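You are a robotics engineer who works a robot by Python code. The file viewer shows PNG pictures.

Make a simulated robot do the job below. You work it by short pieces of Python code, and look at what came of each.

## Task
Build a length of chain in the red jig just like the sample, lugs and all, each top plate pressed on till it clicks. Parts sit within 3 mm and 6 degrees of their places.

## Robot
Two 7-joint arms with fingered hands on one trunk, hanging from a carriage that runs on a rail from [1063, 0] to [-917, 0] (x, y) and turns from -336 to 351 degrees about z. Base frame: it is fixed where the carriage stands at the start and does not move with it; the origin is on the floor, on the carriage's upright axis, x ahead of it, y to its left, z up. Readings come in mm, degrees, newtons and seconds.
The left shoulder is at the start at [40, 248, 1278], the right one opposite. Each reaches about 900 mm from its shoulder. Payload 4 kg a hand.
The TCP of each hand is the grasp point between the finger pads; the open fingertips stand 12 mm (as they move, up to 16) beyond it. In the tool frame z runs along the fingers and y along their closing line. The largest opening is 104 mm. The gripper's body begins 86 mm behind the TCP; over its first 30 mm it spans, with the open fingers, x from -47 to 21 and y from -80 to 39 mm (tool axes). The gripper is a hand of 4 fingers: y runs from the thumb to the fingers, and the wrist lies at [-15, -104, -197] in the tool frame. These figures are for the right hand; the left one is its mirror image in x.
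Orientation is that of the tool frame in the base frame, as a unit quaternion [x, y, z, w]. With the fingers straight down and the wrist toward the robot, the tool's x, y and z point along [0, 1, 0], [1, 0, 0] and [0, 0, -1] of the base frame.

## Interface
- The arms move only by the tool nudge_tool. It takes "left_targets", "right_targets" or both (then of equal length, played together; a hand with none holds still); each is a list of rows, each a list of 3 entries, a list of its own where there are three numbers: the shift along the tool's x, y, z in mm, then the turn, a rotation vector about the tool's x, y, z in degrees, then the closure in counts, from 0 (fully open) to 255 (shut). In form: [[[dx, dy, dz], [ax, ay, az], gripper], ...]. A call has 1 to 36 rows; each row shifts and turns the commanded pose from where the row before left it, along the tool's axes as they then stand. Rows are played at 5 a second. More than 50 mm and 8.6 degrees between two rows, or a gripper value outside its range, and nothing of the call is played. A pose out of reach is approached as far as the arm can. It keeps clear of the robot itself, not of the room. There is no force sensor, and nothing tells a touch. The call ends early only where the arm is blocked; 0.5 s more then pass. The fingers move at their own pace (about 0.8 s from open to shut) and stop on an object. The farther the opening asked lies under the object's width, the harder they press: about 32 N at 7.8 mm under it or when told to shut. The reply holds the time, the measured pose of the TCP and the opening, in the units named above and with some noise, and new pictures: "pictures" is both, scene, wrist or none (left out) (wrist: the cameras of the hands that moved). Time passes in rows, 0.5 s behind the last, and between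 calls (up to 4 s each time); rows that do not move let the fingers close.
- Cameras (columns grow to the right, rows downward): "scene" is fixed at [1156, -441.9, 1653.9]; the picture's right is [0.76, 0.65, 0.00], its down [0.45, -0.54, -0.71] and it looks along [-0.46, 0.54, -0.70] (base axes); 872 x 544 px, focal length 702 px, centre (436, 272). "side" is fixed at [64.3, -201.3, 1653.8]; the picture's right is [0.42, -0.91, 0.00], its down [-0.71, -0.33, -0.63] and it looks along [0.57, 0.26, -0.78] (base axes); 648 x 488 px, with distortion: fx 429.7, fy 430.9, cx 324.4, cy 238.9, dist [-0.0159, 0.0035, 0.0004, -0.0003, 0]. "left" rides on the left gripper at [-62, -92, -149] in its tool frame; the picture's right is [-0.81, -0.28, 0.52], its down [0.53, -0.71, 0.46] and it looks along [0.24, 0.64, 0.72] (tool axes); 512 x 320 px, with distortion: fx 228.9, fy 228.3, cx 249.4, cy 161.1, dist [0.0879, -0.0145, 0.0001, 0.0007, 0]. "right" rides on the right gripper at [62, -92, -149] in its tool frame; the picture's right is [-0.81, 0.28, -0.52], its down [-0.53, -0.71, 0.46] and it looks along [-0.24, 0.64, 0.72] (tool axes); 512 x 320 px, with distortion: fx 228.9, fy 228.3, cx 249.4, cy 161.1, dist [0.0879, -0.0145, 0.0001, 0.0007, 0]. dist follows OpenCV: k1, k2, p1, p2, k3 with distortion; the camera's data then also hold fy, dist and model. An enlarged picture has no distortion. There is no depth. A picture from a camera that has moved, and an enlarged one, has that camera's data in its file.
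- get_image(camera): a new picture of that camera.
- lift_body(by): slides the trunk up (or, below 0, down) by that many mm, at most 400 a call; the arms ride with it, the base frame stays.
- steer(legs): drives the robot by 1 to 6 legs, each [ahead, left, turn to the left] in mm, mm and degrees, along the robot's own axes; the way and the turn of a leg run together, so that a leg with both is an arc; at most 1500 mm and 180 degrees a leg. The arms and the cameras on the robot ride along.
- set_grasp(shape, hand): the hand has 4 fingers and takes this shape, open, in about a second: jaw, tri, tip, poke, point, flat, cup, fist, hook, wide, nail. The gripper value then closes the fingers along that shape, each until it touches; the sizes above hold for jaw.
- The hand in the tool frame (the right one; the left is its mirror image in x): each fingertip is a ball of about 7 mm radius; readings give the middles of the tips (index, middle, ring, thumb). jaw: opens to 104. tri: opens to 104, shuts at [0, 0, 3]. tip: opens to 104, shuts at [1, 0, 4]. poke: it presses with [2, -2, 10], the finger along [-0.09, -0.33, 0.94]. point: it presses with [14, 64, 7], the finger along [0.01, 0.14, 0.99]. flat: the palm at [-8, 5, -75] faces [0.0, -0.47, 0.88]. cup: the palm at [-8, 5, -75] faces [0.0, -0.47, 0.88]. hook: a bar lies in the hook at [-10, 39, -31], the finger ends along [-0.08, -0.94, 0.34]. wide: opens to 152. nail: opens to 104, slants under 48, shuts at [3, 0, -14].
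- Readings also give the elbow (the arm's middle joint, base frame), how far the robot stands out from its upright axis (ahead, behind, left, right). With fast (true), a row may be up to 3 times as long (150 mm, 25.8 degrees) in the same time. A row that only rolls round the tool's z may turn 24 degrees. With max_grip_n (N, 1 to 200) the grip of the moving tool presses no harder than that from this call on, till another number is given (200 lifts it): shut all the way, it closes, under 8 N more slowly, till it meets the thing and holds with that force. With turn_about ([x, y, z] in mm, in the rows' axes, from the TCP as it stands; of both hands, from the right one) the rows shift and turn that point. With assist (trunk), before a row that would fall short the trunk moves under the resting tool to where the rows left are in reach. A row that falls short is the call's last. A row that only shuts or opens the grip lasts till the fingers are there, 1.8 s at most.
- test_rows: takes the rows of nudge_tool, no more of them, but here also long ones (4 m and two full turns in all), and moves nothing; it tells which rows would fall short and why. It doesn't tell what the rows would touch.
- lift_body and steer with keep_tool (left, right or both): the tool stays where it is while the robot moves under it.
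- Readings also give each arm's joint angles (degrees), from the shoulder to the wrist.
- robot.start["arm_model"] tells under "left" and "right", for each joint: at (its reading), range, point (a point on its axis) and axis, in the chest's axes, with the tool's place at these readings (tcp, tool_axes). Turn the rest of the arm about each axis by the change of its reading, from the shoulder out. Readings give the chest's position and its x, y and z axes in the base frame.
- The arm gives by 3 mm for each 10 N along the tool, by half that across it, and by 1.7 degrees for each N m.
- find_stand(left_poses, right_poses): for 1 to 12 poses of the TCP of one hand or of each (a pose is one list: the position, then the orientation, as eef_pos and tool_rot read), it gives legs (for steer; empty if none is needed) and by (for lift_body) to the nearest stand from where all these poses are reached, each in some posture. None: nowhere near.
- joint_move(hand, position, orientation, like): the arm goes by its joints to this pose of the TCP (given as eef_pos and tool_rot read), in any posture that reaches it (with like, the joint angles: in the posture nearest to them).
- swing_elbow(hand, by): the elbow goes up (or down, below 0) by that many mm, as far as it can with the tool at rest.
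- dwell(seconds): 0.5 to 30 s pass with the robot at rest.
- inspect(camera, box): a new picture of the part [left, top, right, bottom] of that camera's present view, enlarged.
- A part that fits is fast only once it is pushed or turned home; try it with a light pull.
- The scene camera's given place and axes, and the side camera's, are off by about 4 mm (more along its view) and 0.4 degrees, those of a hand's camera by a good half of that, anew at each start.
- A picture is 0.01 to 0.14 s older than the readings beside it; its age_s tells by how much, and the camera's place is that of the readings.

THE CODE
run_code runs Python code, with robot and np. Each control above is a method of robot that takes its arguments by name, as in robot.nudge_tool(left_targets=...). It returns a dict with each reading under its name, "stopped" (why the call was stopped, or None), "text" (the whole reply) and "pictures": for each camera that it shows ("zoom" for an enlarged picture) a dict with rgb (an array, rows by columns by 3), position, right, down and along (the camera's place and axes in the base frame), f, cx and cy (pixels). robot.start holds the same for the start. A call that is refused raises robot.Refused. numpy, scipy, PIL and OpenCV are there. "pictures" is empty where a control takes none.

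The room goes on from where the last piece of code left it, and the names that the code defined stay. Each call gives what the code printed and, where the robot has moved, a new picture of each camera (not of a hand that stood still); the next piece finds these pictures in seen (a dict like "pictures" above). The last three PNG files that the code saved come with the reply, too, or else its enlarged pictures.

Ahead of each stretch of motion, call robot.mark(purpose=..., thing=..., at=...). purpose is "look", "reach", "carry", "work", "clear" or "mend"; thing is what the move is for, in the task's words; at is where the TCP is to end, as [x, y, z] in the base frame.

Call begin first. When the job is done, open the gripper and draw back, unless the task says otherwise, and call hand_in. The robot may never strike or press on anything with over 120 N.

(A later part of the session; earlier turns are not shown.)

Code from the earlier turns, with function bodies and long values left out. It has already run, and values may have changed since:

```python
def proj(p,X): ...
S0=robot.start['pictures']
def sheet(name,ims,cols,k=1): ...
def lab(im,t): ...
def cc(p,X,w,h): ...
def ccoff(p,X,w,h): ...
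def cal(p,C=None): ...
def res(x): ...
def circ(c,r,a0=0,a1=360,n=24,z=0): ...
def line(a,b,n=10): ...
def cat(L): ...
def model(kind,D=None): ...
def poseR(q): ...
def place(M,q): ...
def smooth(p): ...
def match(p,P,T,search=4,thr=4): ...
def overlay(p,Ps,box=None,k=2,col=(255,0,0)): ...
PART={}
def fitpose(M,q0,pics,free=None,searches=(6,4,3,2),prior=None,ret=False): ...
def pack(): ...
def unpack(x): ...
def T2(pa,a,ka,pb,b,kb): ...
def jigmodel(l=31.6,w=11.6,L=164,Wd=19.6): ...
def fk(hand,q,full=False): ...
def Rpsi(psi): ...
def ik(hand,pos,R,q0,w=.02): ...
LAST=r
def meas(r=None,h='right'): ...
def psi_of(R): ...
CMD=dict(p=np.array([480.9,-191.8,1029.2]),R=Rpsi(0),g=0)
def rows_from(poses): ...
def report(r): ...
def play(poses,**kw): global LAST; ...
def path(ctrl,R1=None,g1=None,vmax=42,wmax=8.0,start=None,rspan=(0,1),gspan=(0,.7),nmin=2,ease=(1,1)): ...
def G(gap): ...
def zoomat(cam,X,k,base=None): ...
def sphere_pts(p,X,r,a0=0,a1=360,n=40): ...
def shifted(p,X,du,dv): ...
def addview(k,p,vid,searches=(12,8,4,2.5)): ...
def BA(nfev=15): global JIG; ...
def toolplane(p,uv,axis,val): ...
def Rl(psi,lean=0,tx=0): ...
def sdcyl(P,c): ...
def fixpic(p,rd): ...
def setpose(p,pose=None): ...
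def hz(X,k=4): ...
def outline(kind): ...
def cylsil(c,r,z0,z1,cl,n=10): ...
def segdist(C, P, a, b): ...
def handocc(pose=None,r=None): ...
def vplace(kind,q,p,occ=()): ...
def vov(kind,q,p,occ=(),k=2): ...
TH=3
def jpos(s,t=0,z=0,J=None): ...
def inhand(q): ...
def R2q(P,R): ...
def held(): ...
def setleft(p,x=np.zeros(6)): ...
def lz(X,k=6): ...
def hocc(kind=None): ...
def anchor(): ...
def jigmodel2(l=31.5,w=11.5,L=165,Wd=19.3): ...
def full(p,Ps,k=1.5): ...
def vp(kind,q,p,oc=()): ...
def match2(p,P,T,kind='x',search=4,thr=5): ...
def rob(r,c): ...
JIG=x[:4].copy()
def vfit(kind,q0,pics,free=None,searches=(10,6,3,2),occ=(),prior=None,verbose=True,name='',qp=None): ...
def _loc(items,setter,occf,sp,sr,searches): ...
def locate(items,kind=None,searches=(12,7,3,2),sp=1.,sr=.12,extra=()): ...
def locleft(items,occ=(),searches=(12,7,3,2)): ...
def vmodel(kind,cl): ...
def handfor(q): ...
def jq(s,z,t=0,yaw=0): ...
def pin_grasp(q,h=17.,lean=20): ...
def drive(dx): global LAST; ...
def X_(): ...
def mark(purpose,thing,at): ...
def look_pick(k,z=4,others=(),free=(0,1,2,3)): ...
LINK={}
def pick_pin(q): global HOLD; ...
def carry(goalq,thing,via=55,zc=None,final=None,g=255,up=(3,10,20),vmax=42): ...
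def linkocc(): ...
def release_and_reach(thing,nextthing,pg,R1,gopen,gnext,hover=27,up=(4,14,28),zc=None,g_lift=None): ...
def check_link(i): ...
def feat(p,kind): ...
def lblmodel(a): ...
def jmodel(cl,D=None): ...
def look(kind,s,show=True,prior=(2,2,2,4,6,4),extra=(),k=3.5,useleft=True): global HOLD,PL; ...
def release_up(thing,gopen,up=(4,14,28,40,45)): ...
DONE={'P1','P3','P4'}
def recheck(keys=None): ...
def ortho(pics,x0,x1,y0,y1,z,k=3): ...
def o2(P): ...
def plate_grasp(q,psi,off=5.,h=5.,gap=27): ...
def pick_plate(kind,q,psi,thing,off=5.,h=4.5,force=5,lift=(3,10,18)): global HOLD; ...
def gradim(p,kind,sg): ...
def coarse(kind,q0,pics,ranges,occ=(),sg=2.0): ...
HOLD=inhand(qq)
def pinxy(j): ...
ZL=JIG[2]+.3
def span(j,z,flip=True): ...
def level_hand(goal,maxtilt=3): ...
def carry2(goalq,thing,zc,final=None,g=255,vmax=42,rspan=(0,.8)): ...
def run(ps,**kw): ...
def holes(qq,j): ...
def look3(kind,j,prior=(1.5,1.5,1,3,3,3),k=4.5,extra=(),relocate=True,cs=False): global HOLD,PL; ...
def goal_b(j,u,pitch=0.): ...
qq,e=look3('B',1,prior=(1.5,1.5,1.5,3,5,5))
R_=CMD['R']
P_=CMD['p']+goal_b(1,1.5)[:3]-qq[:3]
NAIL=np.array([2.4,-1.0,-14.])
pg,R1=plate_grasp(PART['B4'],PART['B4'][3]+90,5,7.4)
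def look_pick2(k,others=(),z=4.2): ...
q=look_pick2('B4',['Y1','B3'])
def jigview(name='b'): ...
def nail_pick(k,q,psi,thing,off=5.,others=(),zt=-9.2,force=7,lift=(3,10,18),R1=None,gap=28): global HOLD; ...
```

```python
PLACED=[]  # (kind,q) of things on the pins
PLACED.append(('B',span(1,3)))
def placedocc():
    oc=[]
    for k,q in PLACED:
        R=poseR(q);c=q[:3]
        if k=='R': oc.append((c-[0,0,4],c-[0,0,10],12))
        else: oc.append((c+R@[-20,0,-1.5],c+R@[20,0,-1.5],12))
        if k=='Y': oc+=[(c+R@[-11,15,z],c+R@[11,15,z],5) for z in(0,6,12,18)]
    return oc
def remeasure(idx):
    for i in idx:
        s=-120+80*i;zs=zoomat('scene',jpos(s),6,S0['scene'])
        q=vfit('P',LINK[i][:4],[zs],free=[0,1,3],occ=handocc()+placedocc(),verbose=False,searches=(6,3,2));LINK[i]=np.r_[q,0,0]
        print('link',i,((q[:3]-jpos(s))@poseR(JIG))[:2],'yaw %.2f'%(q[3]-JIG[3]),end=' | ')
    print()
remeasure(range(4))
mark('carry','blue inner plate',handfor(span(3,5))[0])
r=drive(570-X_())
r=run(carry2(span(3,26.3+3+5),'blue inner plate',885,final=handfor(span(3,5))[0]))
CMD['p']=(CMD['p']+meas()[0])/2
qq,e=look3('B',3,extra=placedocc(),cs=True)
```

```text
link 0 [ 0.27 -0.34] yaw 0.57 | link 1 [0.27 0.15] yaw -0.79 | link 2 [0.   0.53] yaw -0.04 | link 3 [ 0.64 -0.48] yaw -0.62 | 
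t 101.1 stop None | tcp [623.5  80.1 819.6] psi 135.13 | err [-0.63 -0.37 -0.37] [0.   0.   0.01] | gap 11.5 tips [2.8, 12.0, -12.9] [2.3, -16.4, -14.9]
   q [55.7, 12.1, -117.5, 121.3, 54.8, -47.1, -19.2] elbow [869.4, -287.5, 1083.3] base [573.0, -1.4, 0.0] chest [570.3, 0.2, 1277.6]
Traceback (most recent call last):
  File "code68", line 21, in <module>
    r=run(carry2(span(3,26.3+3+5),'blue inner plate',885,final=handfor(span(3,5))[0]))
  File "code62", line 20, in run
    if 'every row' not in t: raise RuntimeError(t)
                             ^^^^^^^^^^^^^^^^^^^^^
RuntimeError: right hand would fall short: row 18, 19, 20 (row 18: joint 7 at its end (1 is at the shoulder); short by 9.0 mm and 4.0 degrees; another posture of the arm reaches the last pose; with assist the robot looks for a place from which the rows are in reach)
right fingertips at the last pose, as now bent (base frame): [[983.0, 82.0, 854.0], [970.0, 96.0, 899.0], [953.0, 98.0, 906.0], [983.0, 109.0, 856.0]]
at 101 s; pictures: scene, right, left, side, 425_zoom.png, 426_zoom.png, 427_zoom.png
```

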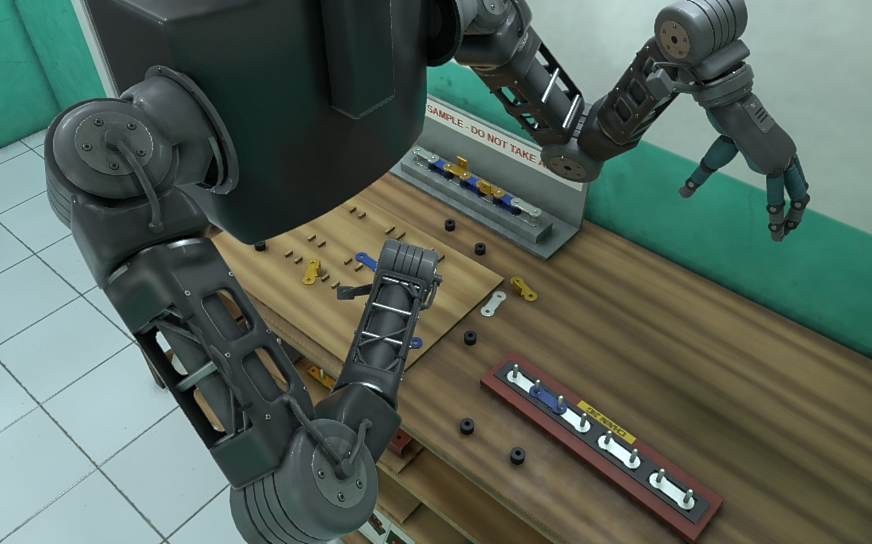

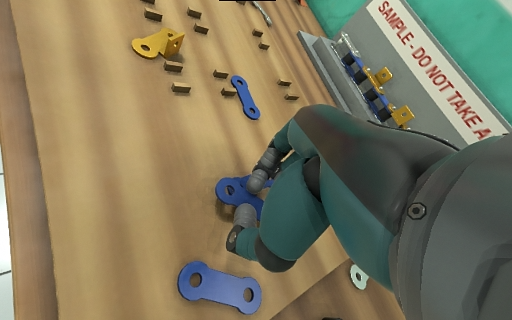

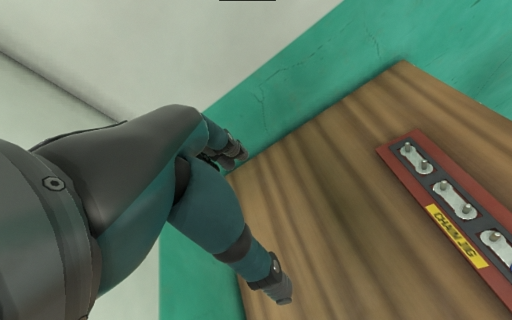

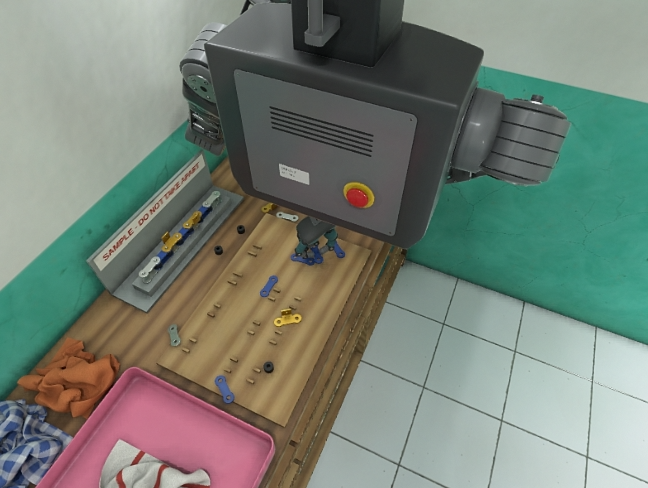

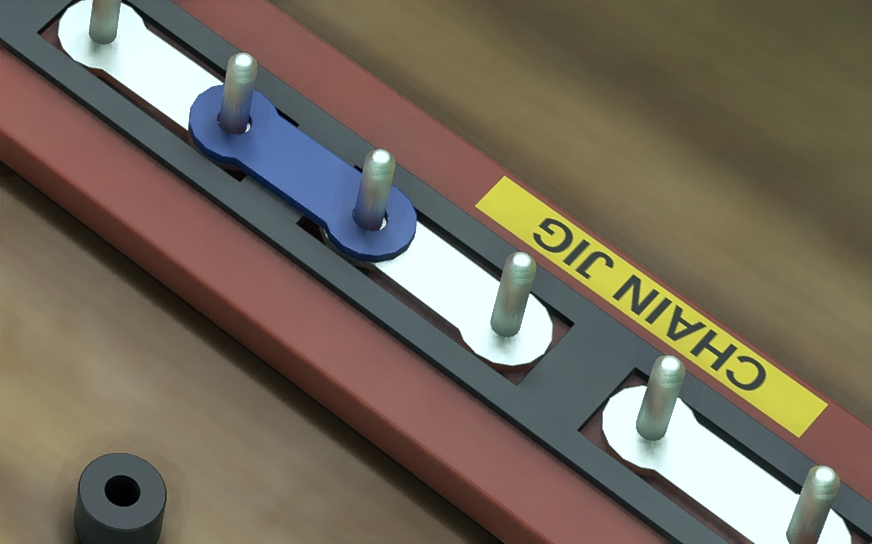

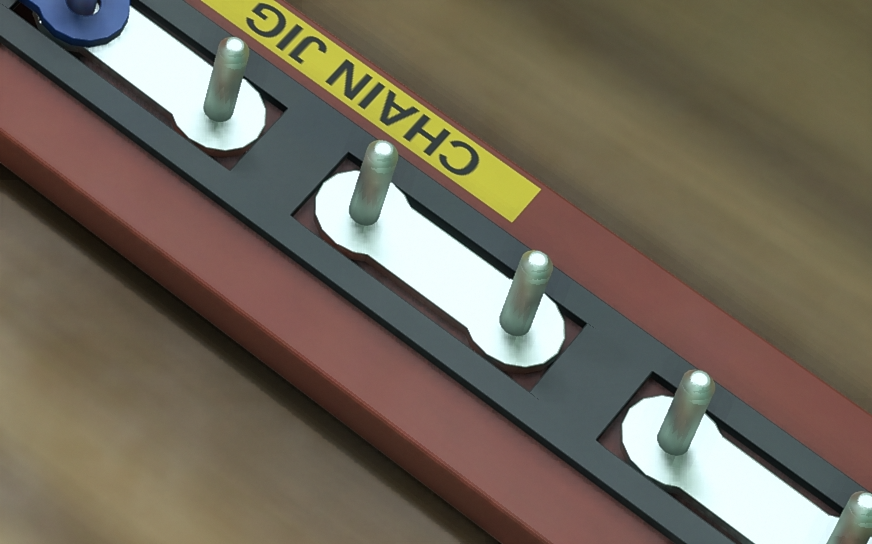

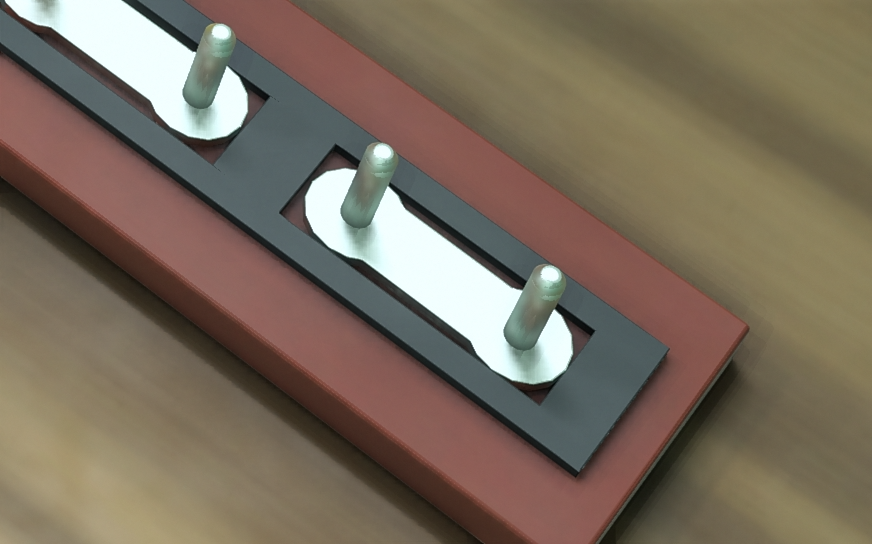

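```python
def symhold():
    global HOLD
    if HOLD[1][0,0]<0: HOLD=(HOLD[0],HOLD[1]@np.diag([-1.,-1,1]))
symhold()
r=run(carry2(span(3,26.3+3+5),'blue inner plate',885,final=handfor(span(3,5))[0]))
CMD['p']=(CMD['p']+meas()[0])/2
qq,e=look3('B',3,extra=placedocc(),cs=True)
```

```text
t 104.1 stop None | tcp [979.   96.7 841.5] psi 89.43 | err [ 1.66  0.29 -0.88] [0.01 0.13 0.34] | gap 11.1 tips [2.8, 12.0, -12.9] [1.7, -14.7, -15.2]
   q [62.9, 19.9, -95.4, 91.5, 78.1, -42.1, -20.4] elbow [890.7, -329.1, 1132.4] base [573.3, -1.4, 0.0] chest [570.8, 0.3, 1277.3]
true-cmd [ 0.11  0.6  -0.92 -0.01 -0.05  0.12] good 156/159 sd [0.04 0.06 0.14] | reading-true [ 0.72 -0.45  0.48]
left off [-0.07 -0.52  0.9  -0.06 -0.04 -0.03] good 127/128 sd [0.22 0.21 0.27]
B [980.32  96.03 849.43 181.2    1.52   2.79] good ['48/62', '41/54', '4/6'] sd [0.03 0.12 0.16 0.35 0.31 0.43]
slip [-0.76  0.2   0.28] hold [-1.76 -1.11 -8.47]
hole underside - pin base (s,t,z): [ 1.74 -0.42 28.66] [ 1.82  2.37 30.61]
at 104 s; pictures: scene, right, side, a.png
```

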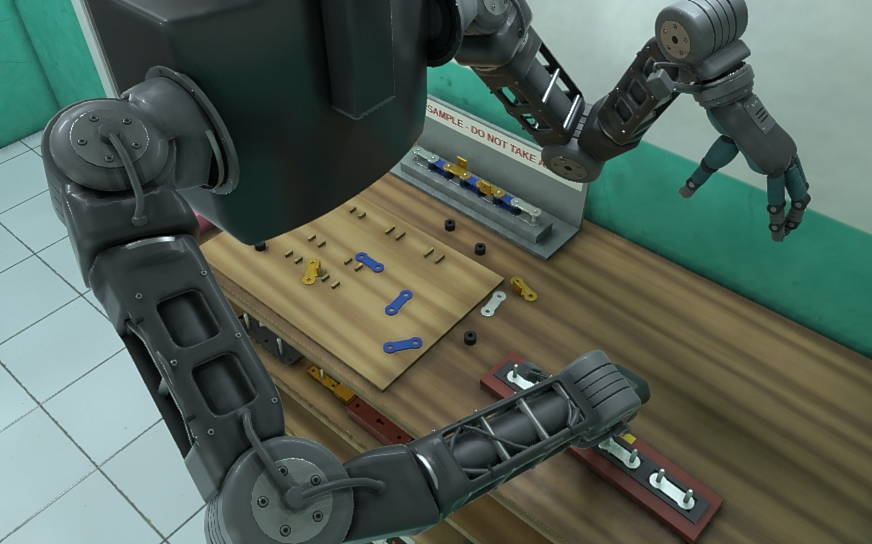

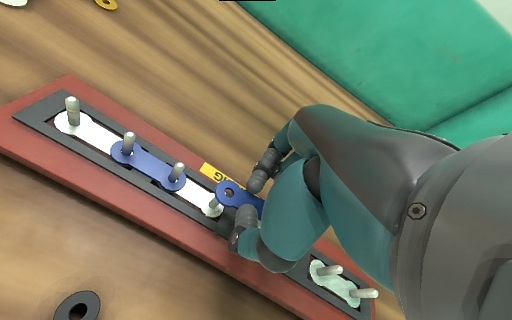

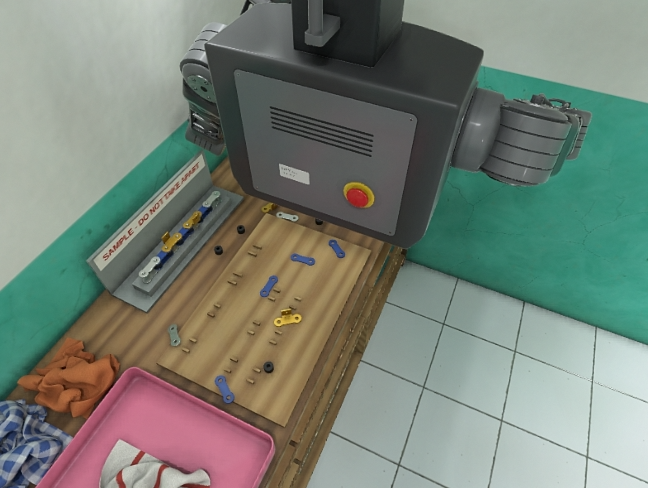

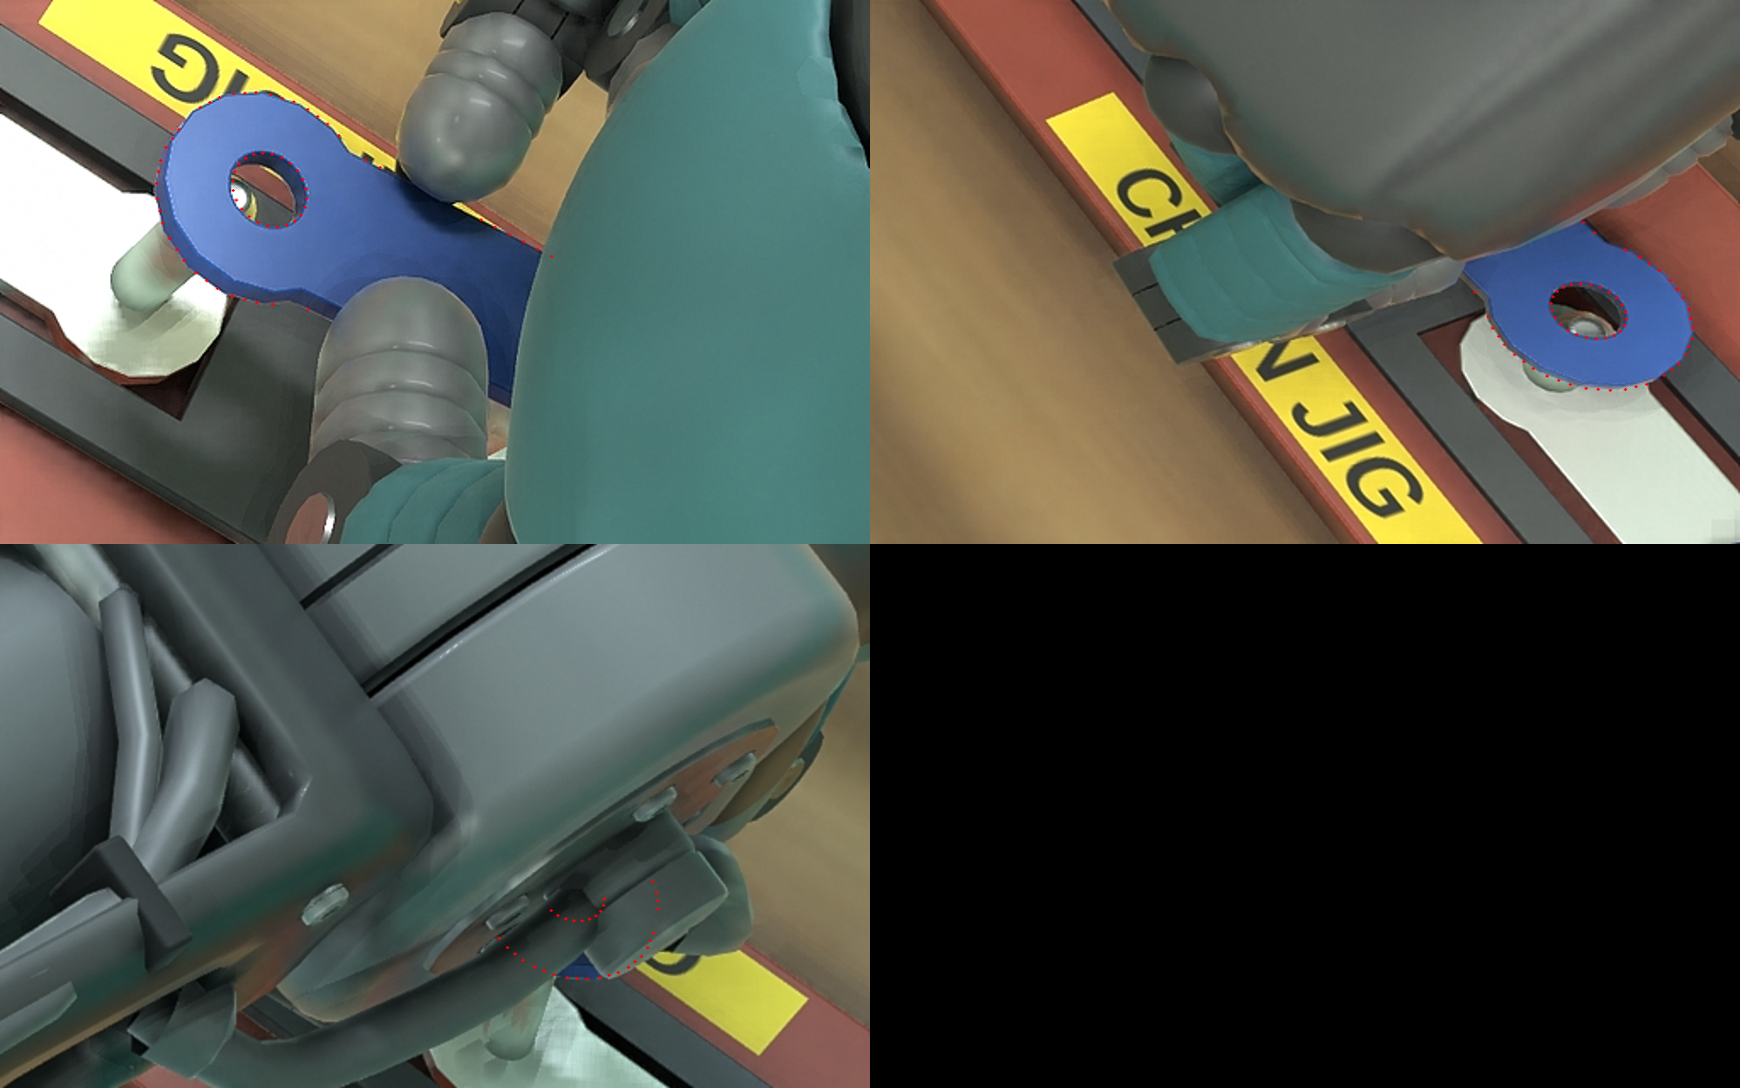

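```python
_vm2=vmodel
def fine(kind,cl):
    P,T=outline('S' if kind in 'bs' else 'Y');L=[(P,T),line((-12.5,-8.5,0),(12.5,-8.5,0),25)]
    if kind!='y': L.append(line((12.5,8.5,0),(-12.5,8.5,0),25))
    P,T=cat(L);N=np.stack([T[:,1],-T[:,0],0*T[:,0]],1);d=cl-P;vis=(d*N).sum(1)/np.linalg.norm(d,axis=1)
    k=(vis<.02)|(vis>.22);L=[(P[k],T[k]),(P[vis>.22]-[0,0,TH],T[vis>.22])]
    r=4.02 if kind=='b' else 3.75
    for x in(-20,20):
        P,T=circ((x,0),r,n=32);N=-(P-[x,0,0])/r;d=cl-P;vis=(d*N).sum(1)/np.linalg.norm(d,axis=1)
        k=(vis<.02)|(vis>.22);L+=[(P[k],T[k]),(P[vis>.35]-[0,0,TH],T[vis>.35])]
    P,T=cat(L)
    if kind=='y':
        keep=np.ones(len(P),bool)
        for z in(0,5,10,15,19): keep&=segdist(cl,P,(-11,15,z),(11,15,z))>3.5
        keep&=~((P[:,1]>7)&(abs(P[:,0])<14));P,T=P[keep],T[keep]
    return P,T
def vmodel(kind,cl): return fine(kind,cl) if kind in('b','s','y') else _vm2(kind,cl)
def handocc(pose=None,r=None):
    P,R=pose or (CMD['p'],CMD['R']);r=r or LAST
    I=np.array(r['right_fingertips'][0]);Tt=np.array(r['right_fingertips'][3])
    ip=np.array([0,Tt[1]-20,min(-18.5,Tt[2]-4)]);dip=np.array([1,I[1]+17,min(-15,I[2]-2)])
    caps=[(I,dip,7.8),(dip,dip+[2,10,-25],9),(Tt,ip,8.8),(ip,[0,-45,-55],11),([-1,-43,-55],[-3,-38,-85],17.5),([-11,5,-26],[-9,-4,-47],8.5),([-11,5,-26],[-11,33,-27],8.5),([-27,0,-37],[-27,28,-33],8.5),([-27,0,-37],[-25,-7,-55],8.5),([-10,-20,-100],[-10,30,-80],26),([-15,-104,-197],[-10,-30,-110],40)]
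    return [(P+R@np.array(a,float),P+R@np.array(b,float),rr) for a,b,rr in caps]
p6=hz(qq[:3]+[-8,0,0],5)
for q0 in (qq,qq+[0,0,0,-2,0,0],qq+[0,0,0,-2,-1.5,1.5]):
    q2=vfit('b',q0,[p6],occ=handocc(),searches=(4,3,2),prior=[1,1,.5,3,3,3])
    q3=vfit('b',q2,[p6,PL[1]],occ=handocc(),searches=(4,3,2),prior=[1,1,.5,3,3,3]);holes(q3,3)
sheet('a',[vov('b',q3,pp,handocc(),k=2.6) for pp in(p6,PL[1])],2)
```

```text
b [980.28  96.08 849.38 180.23   1.65   4.03] good ['98/111'] sd [0.06 0.15 0.25 0.28 0.26 0.41]
b [980.24  95.88 849.71 180.64   1.86   3.46] good ['101/119', '41/58'] sd [0.02 0.06 0.09 0.19 0.2  0.27]
hole underside - pin base (s,t,z): [ 1.71 -0.4  28.71] [ 1.79  1.99 31.13]
b [980.28  96.07 849.39 180.16   1.63   4.12] good ['98/111'] sd [0.06 0.15 0.25 0.28 0.26 0.41]
b [980.24  95.87 849.71 180.63   1.86   3.47] good ['101/119', '41/58'] sd [0.02 0.06 0.09 0.19 0.2  0.27]
hole underside - pin base (s,t,z): [ 1.71 -0.4  28.71] [ 1.79  1.99 31.14]
b [980.29  96.07 849.38 180.07   1.59   4.25] good ['99/111'] sd [0.06 0.15 0.25 0.28 0.26 0.41]
b [980.24  95.87 849.71 180.63   1.85   3.48] good ['101/119', '41/58'] sd [0.02 0.06 0.09 0.19 0.2  0.27]
hole underside - pin base (s,t,z): [ 1.71 -0.4  28.71] [ 1.79  1.98 31.14]
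at 104 s; pictures: a.png
```

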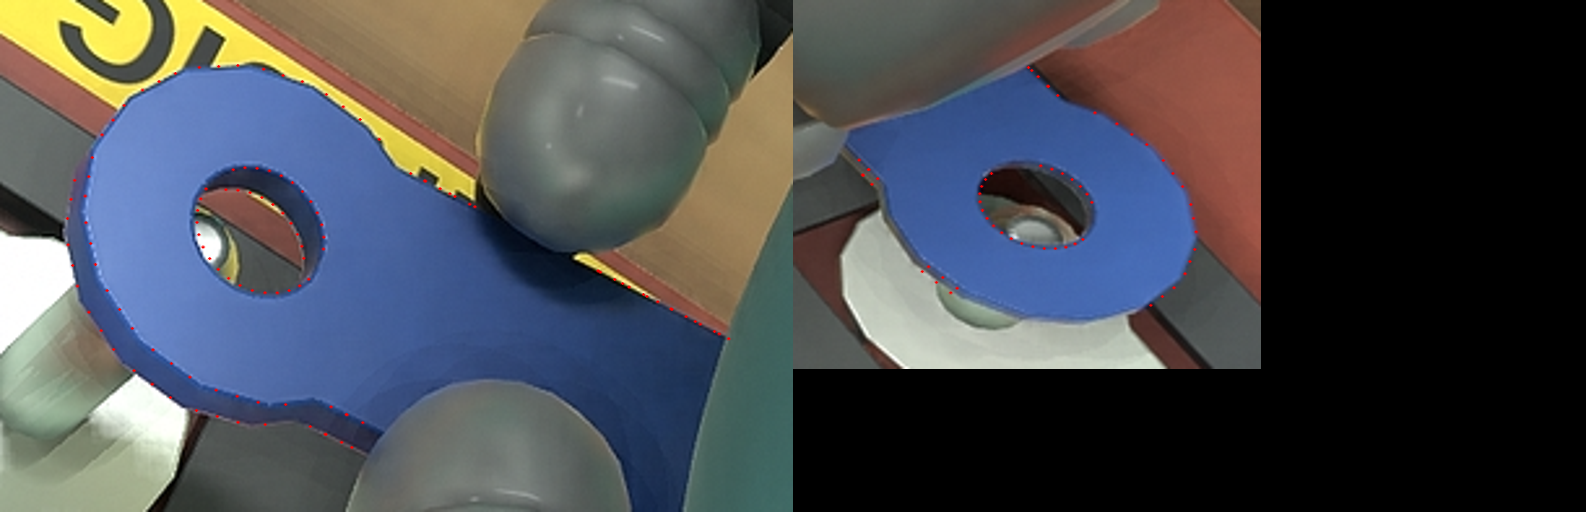

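```python
def look3(kind,j,prior=(1.5,1.5,.7,3,3,3),k=4.5,extra=None,relocate=True,cs=False,scene=True,quiet=False):
    global HOLD,PL
    s=-140+40*j+(20 if kind!='R' else 0);ex=linkocc()+(placedocc() if extra is None else list(extra))
    if relocate:
        J1=[hz(jpos(s-15,0),3.5),hz(jpos(s-70,5),3.5),hz(jpos(s+110,5),3.5)]
        locate([('J',JIG,p) for p in J1],kind,extra=ex,sp=1.5)
    L1=[lz(held()[:3]+[-12,0,0],5),lz(jpos(s+(-80 if s>0 else 90)),5)]
    locleft([('J',JIG,p) for p in L1],hocc(kind)+ex)
    p=hz(held()[:3]+[-5,0,0],k);zs=zoomat('scene',held()[:3],6,S0['scene']);q0=held();oc=handocc()
    fk_=kind.lower() if kind in'BSY' else kind
    oc2=oc+[(pinxy(i),pinxy(i)+[0,0,23],4.2) for i in range(8)] if (q0[2]-ZL<27 and kind!='R') else oc
    q1=q0
    if cs: q1=coarse(fk_,q0,[p],{0:(3,.3),1:(3,.3),3:(6,2),5:(6,3)} if kind!='R' else {0:(3,.3),1:(3,.3)},oc2,sg=1.5)
    q1=vfit(fk_,q1,[p],occ=oc2,prior=prior,qp=q0,searches=(5,3,2),name='hand only')
    qq=vfit(fk_,q1,[p,L1[0]]+([zs] if scene else []),occ=oc2,prior=prior,searches=(4,3,2),qp=q0)
    old=HOLD[0];HOLD=inhand(qq);PL=[p,L1[0],zs];print('slip',HOLD[0]-old,'hold',HOLD[0])
    def crop(pp):
        uv=proj(cal(pp),qq[:3])[0];H,W=pp['rgb'].shape[:2];l=int(np.clip(uv[0]-256,0,W-512));t=int(np.clip(uv[1]-160,0,H-320))
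        W_=vp(fk_,qq,pp,oc2)
        return overlay(pp,[W_ if len(W_) else qq[None,:3]],box=[l,t,l+512,t+320],k=1.25)
    if not quiet: sheet('a',[crop(pp) for pp in PL],3)
    if kind!='R': e=holes(qq,j)
    else:
        e=(qq[:3]+poseR(qq)@[0,0,-14]-np.r_[pinxy(j)[:2],ZL])@poseR(JIG);print('roller underside - pin base',e,'tilt',qq[4:])
    return qq,e
HOLD=inhand((q2+q3)/2 if abs(q2[3]-q3[3])<5 else q3)
P_,R_=handfor(goal_b(3,27.5,1.0))
r=play(path([P_],R_,255,nmin=3))
qq,e=look3('B',3,scene=False)
```

```text
t 105.0 stop None | tcp [976.6  96.8 839.2] psi 86.16 | err [0.3  0.13 0.28] [-0.3   0.1   0.06] | gap 11.0 tips [2.8, 12.0, -12.9] [1.7, -14.7, -15.2]
   q [61.5, 20.8, -94.5, 91.2, 79.4, -40.8, -19.0] elbow [886.0, -335.0, 1125.6] base [573.3, -1.4, 0.0] chest [570.4, 1.5, 1276.4]
true-cmd [ 0.76 -0.1  -0.6  -0.    0.   -0.02] good 154/154 sd [0.04 0.06 0.13] | reading-true [-0.46  0.24  0.88]
left off [-0.08 -0.58  0.83 -0.06 -0.03 -0.04] good 131/131 sd [0.22 0.21 0.27]
hand only [979.35  95.08 846.62 177.25   0.01   1.09] good ['96/111'] sd [0.08 0.2  0.32 0.33 0.3  0.46]
b [979.34  95.01 846.75 177.89   0.12   0.28] good ['101/115', '65/77'] sd [0.02 0.06 0.08 0.18 0.21 0.26]
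slip [ 0.05  0.   -0.05] hold [-1.66 -1.17 -8.64]
hole underside - pin base (s,t,z): [ 0.61 -0.3  26.86] [ 0.86  0.19 27.05]
at 105 s; pictures: scene, right, side, a.png
```

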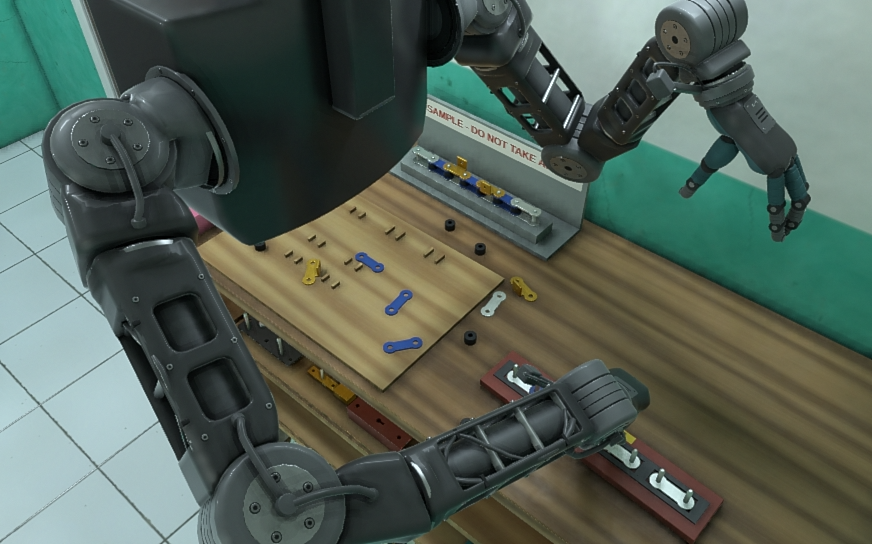

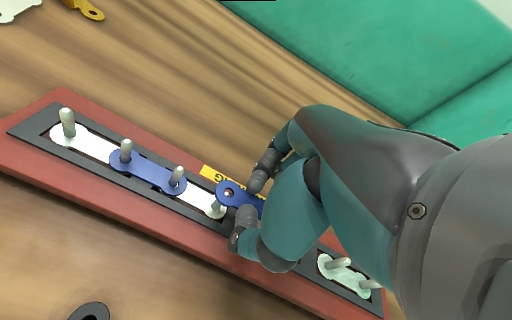

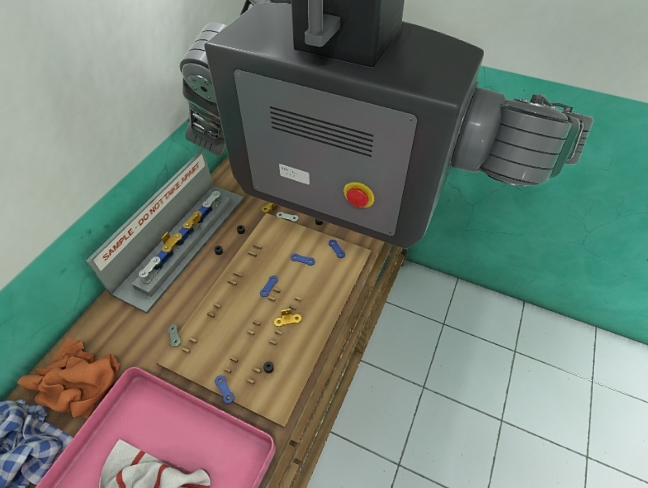

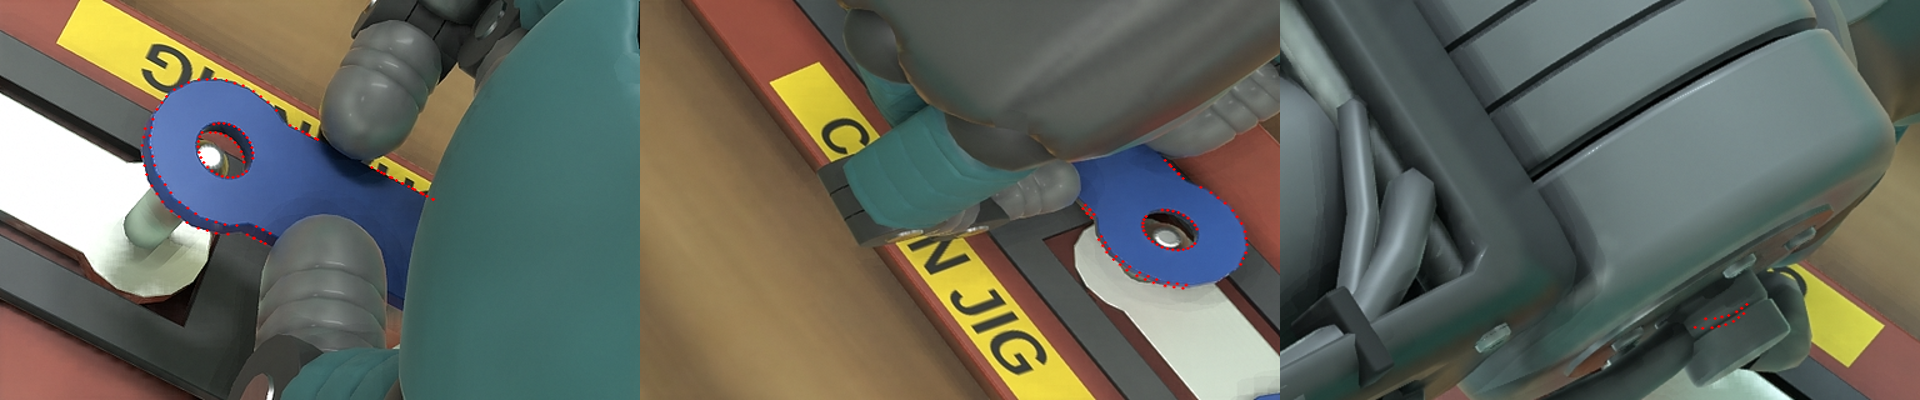

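```python
def slide(j,e,u_end,steps=(1.5,4,7.5,12),drift=(0,-.3),gain=.7):
    p0=CMD['p'].copy();R0=CMD['R'];m=e.mean(0) if e.ndim==2 else e;u0=m[2];Rj=poseR(JIG)
    c=-Rj@np.r_[m[:2]*gain,0];dr=Rj@np.r_[drift,0];D=u0-u_end
    zs=[s for s in steps if s<D-2]
    if D-zs[-1]>7: zs.append(D-4)
    zs+=[D-1.3,D] if D-zs[-1]>3 else [D]
    return play([(p0+c+dr*min(1,z/12)-[0,0,z],R0,255) for z in zs])
r=slide(3,e,4.5)
qq,e=look3('B',3,scene=False,prior=(1.5,1.5,1,3,5,5))
```

```text
t 106.8 stop None | tcp [974.8  96.9 815.3] psi 86.16 | err [-1.73  0.56 -0.56] [-0.3   0.1   0.08] | gap 10.5 tips [2.8, 12.0, -12.9] [2.3, -14.6, -14.0]
   q [59.4, 19.9, -95.0, 88.6, 79.0, -39.3, -21.0] elbow [877.6, -328.3, 1112.5] base [573.3, -1.4, 0.0] chest [570.5, 1.5, 1276.4]
true-cmd [-1.12  0.5  -0.28 -0.    0.   -0.01] good 139/139 sd [0.04 0.08 0.12] | reading-true [-0.6   0.07 -0.29]
left off [-0.06 -0.46  0.85 -0.06 -0.03 -0.03] good 134/134 sd [0.24 0.21 0.3 ]
hand only [977.23  95.5  823.34 176.93   0.33   2.92] good ['67/79'] sd [0.1  0.32 0.49 0.56 0.45 0.7 ]
b [977.21  94.9  824.21 176.14   0.11   3.72] good ['58/81', '44/58'] sd [0.03 0.08 0.12 0.27 0.27 0.35]
slip [ 0.46 -0.4  -0.16] hold [-1.19 -1.58 -8.8 ]
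hole underside - pin base (s,t,z): [-1.29  0.07  3.12] [-1.11 -0.67  5.72]
at 107 s; pictures: scene, right, side, a.png
```

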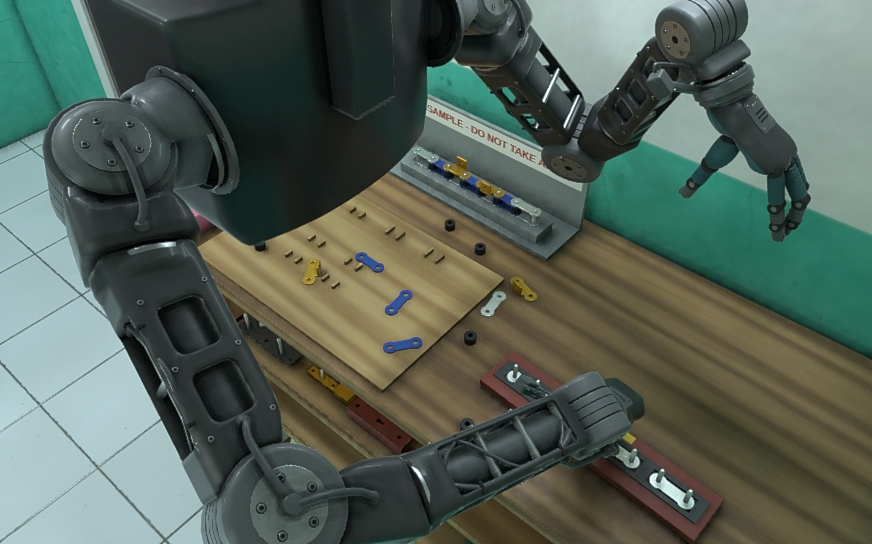

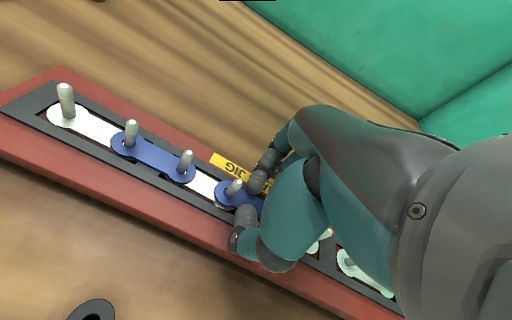

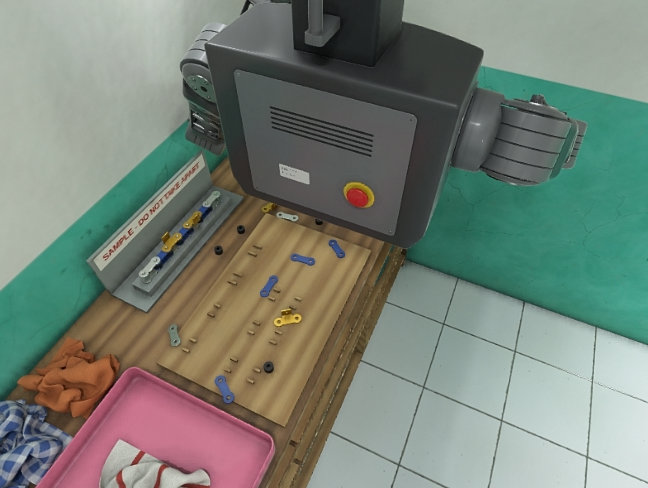

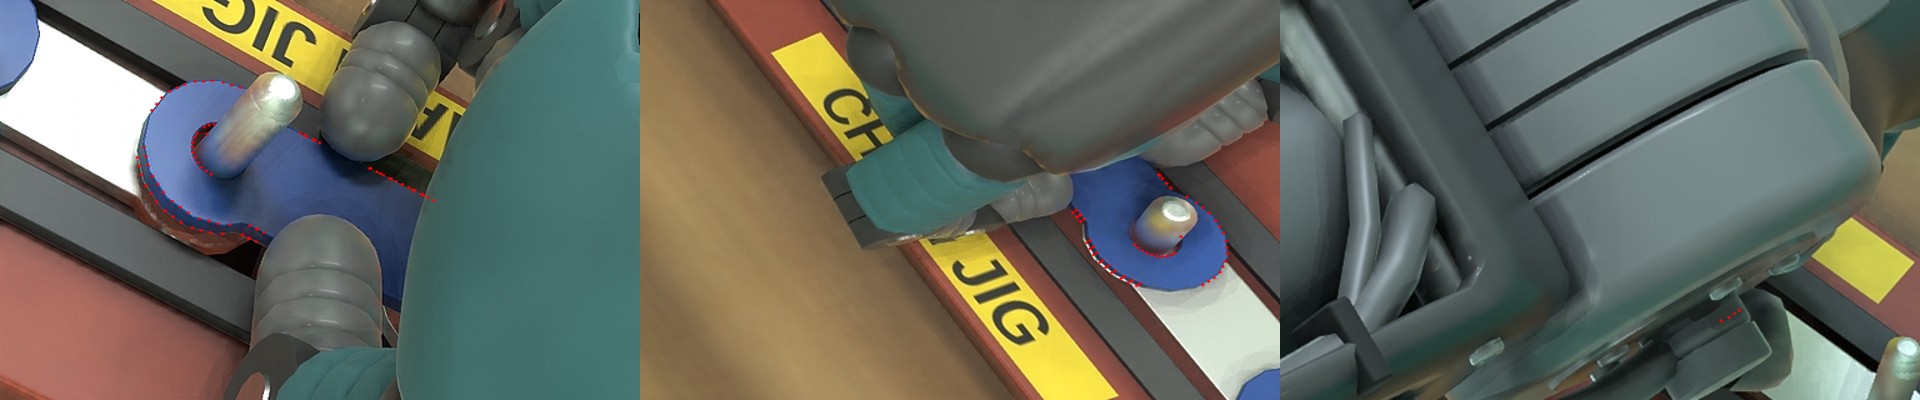

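```python
p0=CMD['p'].copy();d=poseR(JIG)@np.array([.9,0,0])
r=play([(p0+d-[0,0,z],CMD['R'],255) for z in (1.5,2.6)])
PLACED.append(('B',span(3,3)))
recheck(['B6'])
pg,R1=plate_grasp(PART['B6'],PART['B6'][3]+90,5.5,7.8)
r=release_and_reach('blue inner plate','blue inner plate',pg,R1,G(27),G(28),hover=9,up=(4,13,25,36))
q=look_pick2('B6',['B5','Y1'])
jigview()
```

```text
t 107.6 stop None | tcp [975.7  96.1 812.9] psi 86.16 | err [-0.6  -0.67 -0.09] [-0.3   0.09  0.09] | gap 10.4 tips [2.8, 12.0, -12.9] [2.8, -15.0, -13.4]
   q [59.2, 19.9, -95.0, 88.2, 79.2, -39.2, -21.5] elbow [881.5, -326.2, 1111.0] base [573.3, -1.4, 0.0] chest [570.4, 1.5, 1276.4]
B6 [-0.08  0.06  0.   -0.06] 0.97 | 
t 108.9 stop None | tcp [975.3  96.2 813.1] psi 86.16 | err [-1.   -0.57  0.11] [-0.3   0.09  0.09] | gap 27.7 tips [2.3, 21.1, -13.9] [3.9, -22.4, -15.1]
   q [59.2, 19.9, -95.0, 88.3, 79.1, -39.2, -21.4] elbow [881.5, -326.2, 1111.0] base [573.3, -1.4, 0.0] chest [570.3, 1.5, 1276.4]
t 112.2 stop None | tcp [667.8  40.5 813.3] psi 143.23 | err [-0.13 -2.34  1.83] [-0.    0.26 -0.2 ] | gap 27.7 tips [3.4, 21.2, -14.6] [3.3, -20.5, -14.5]
   q [56.5, 20.6, -113.7, 120.6, 69.1, -49.7, -43.0] elbow [862.7, -334.7, 1095.8] base [573.3, -1.4, 0.0] chest [570.8, -0.1, 1277.9]
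true-cmd [ 0.08 -1.45  1.87 -0.02  0.25 -0.2 ] good 187/193 sd [0.05 0.07 0.12] | reading-true [-0.15  0.28 -0.96]
B6 [670.56  44.81 811.59  53.46] good ['71/71'] sd [0.07 0.1  0.16 0.12]
moved [-0.02  0.08 -0.08  0.03]
at 112 s; pictures: scene, right, side, a.png, b.png
```

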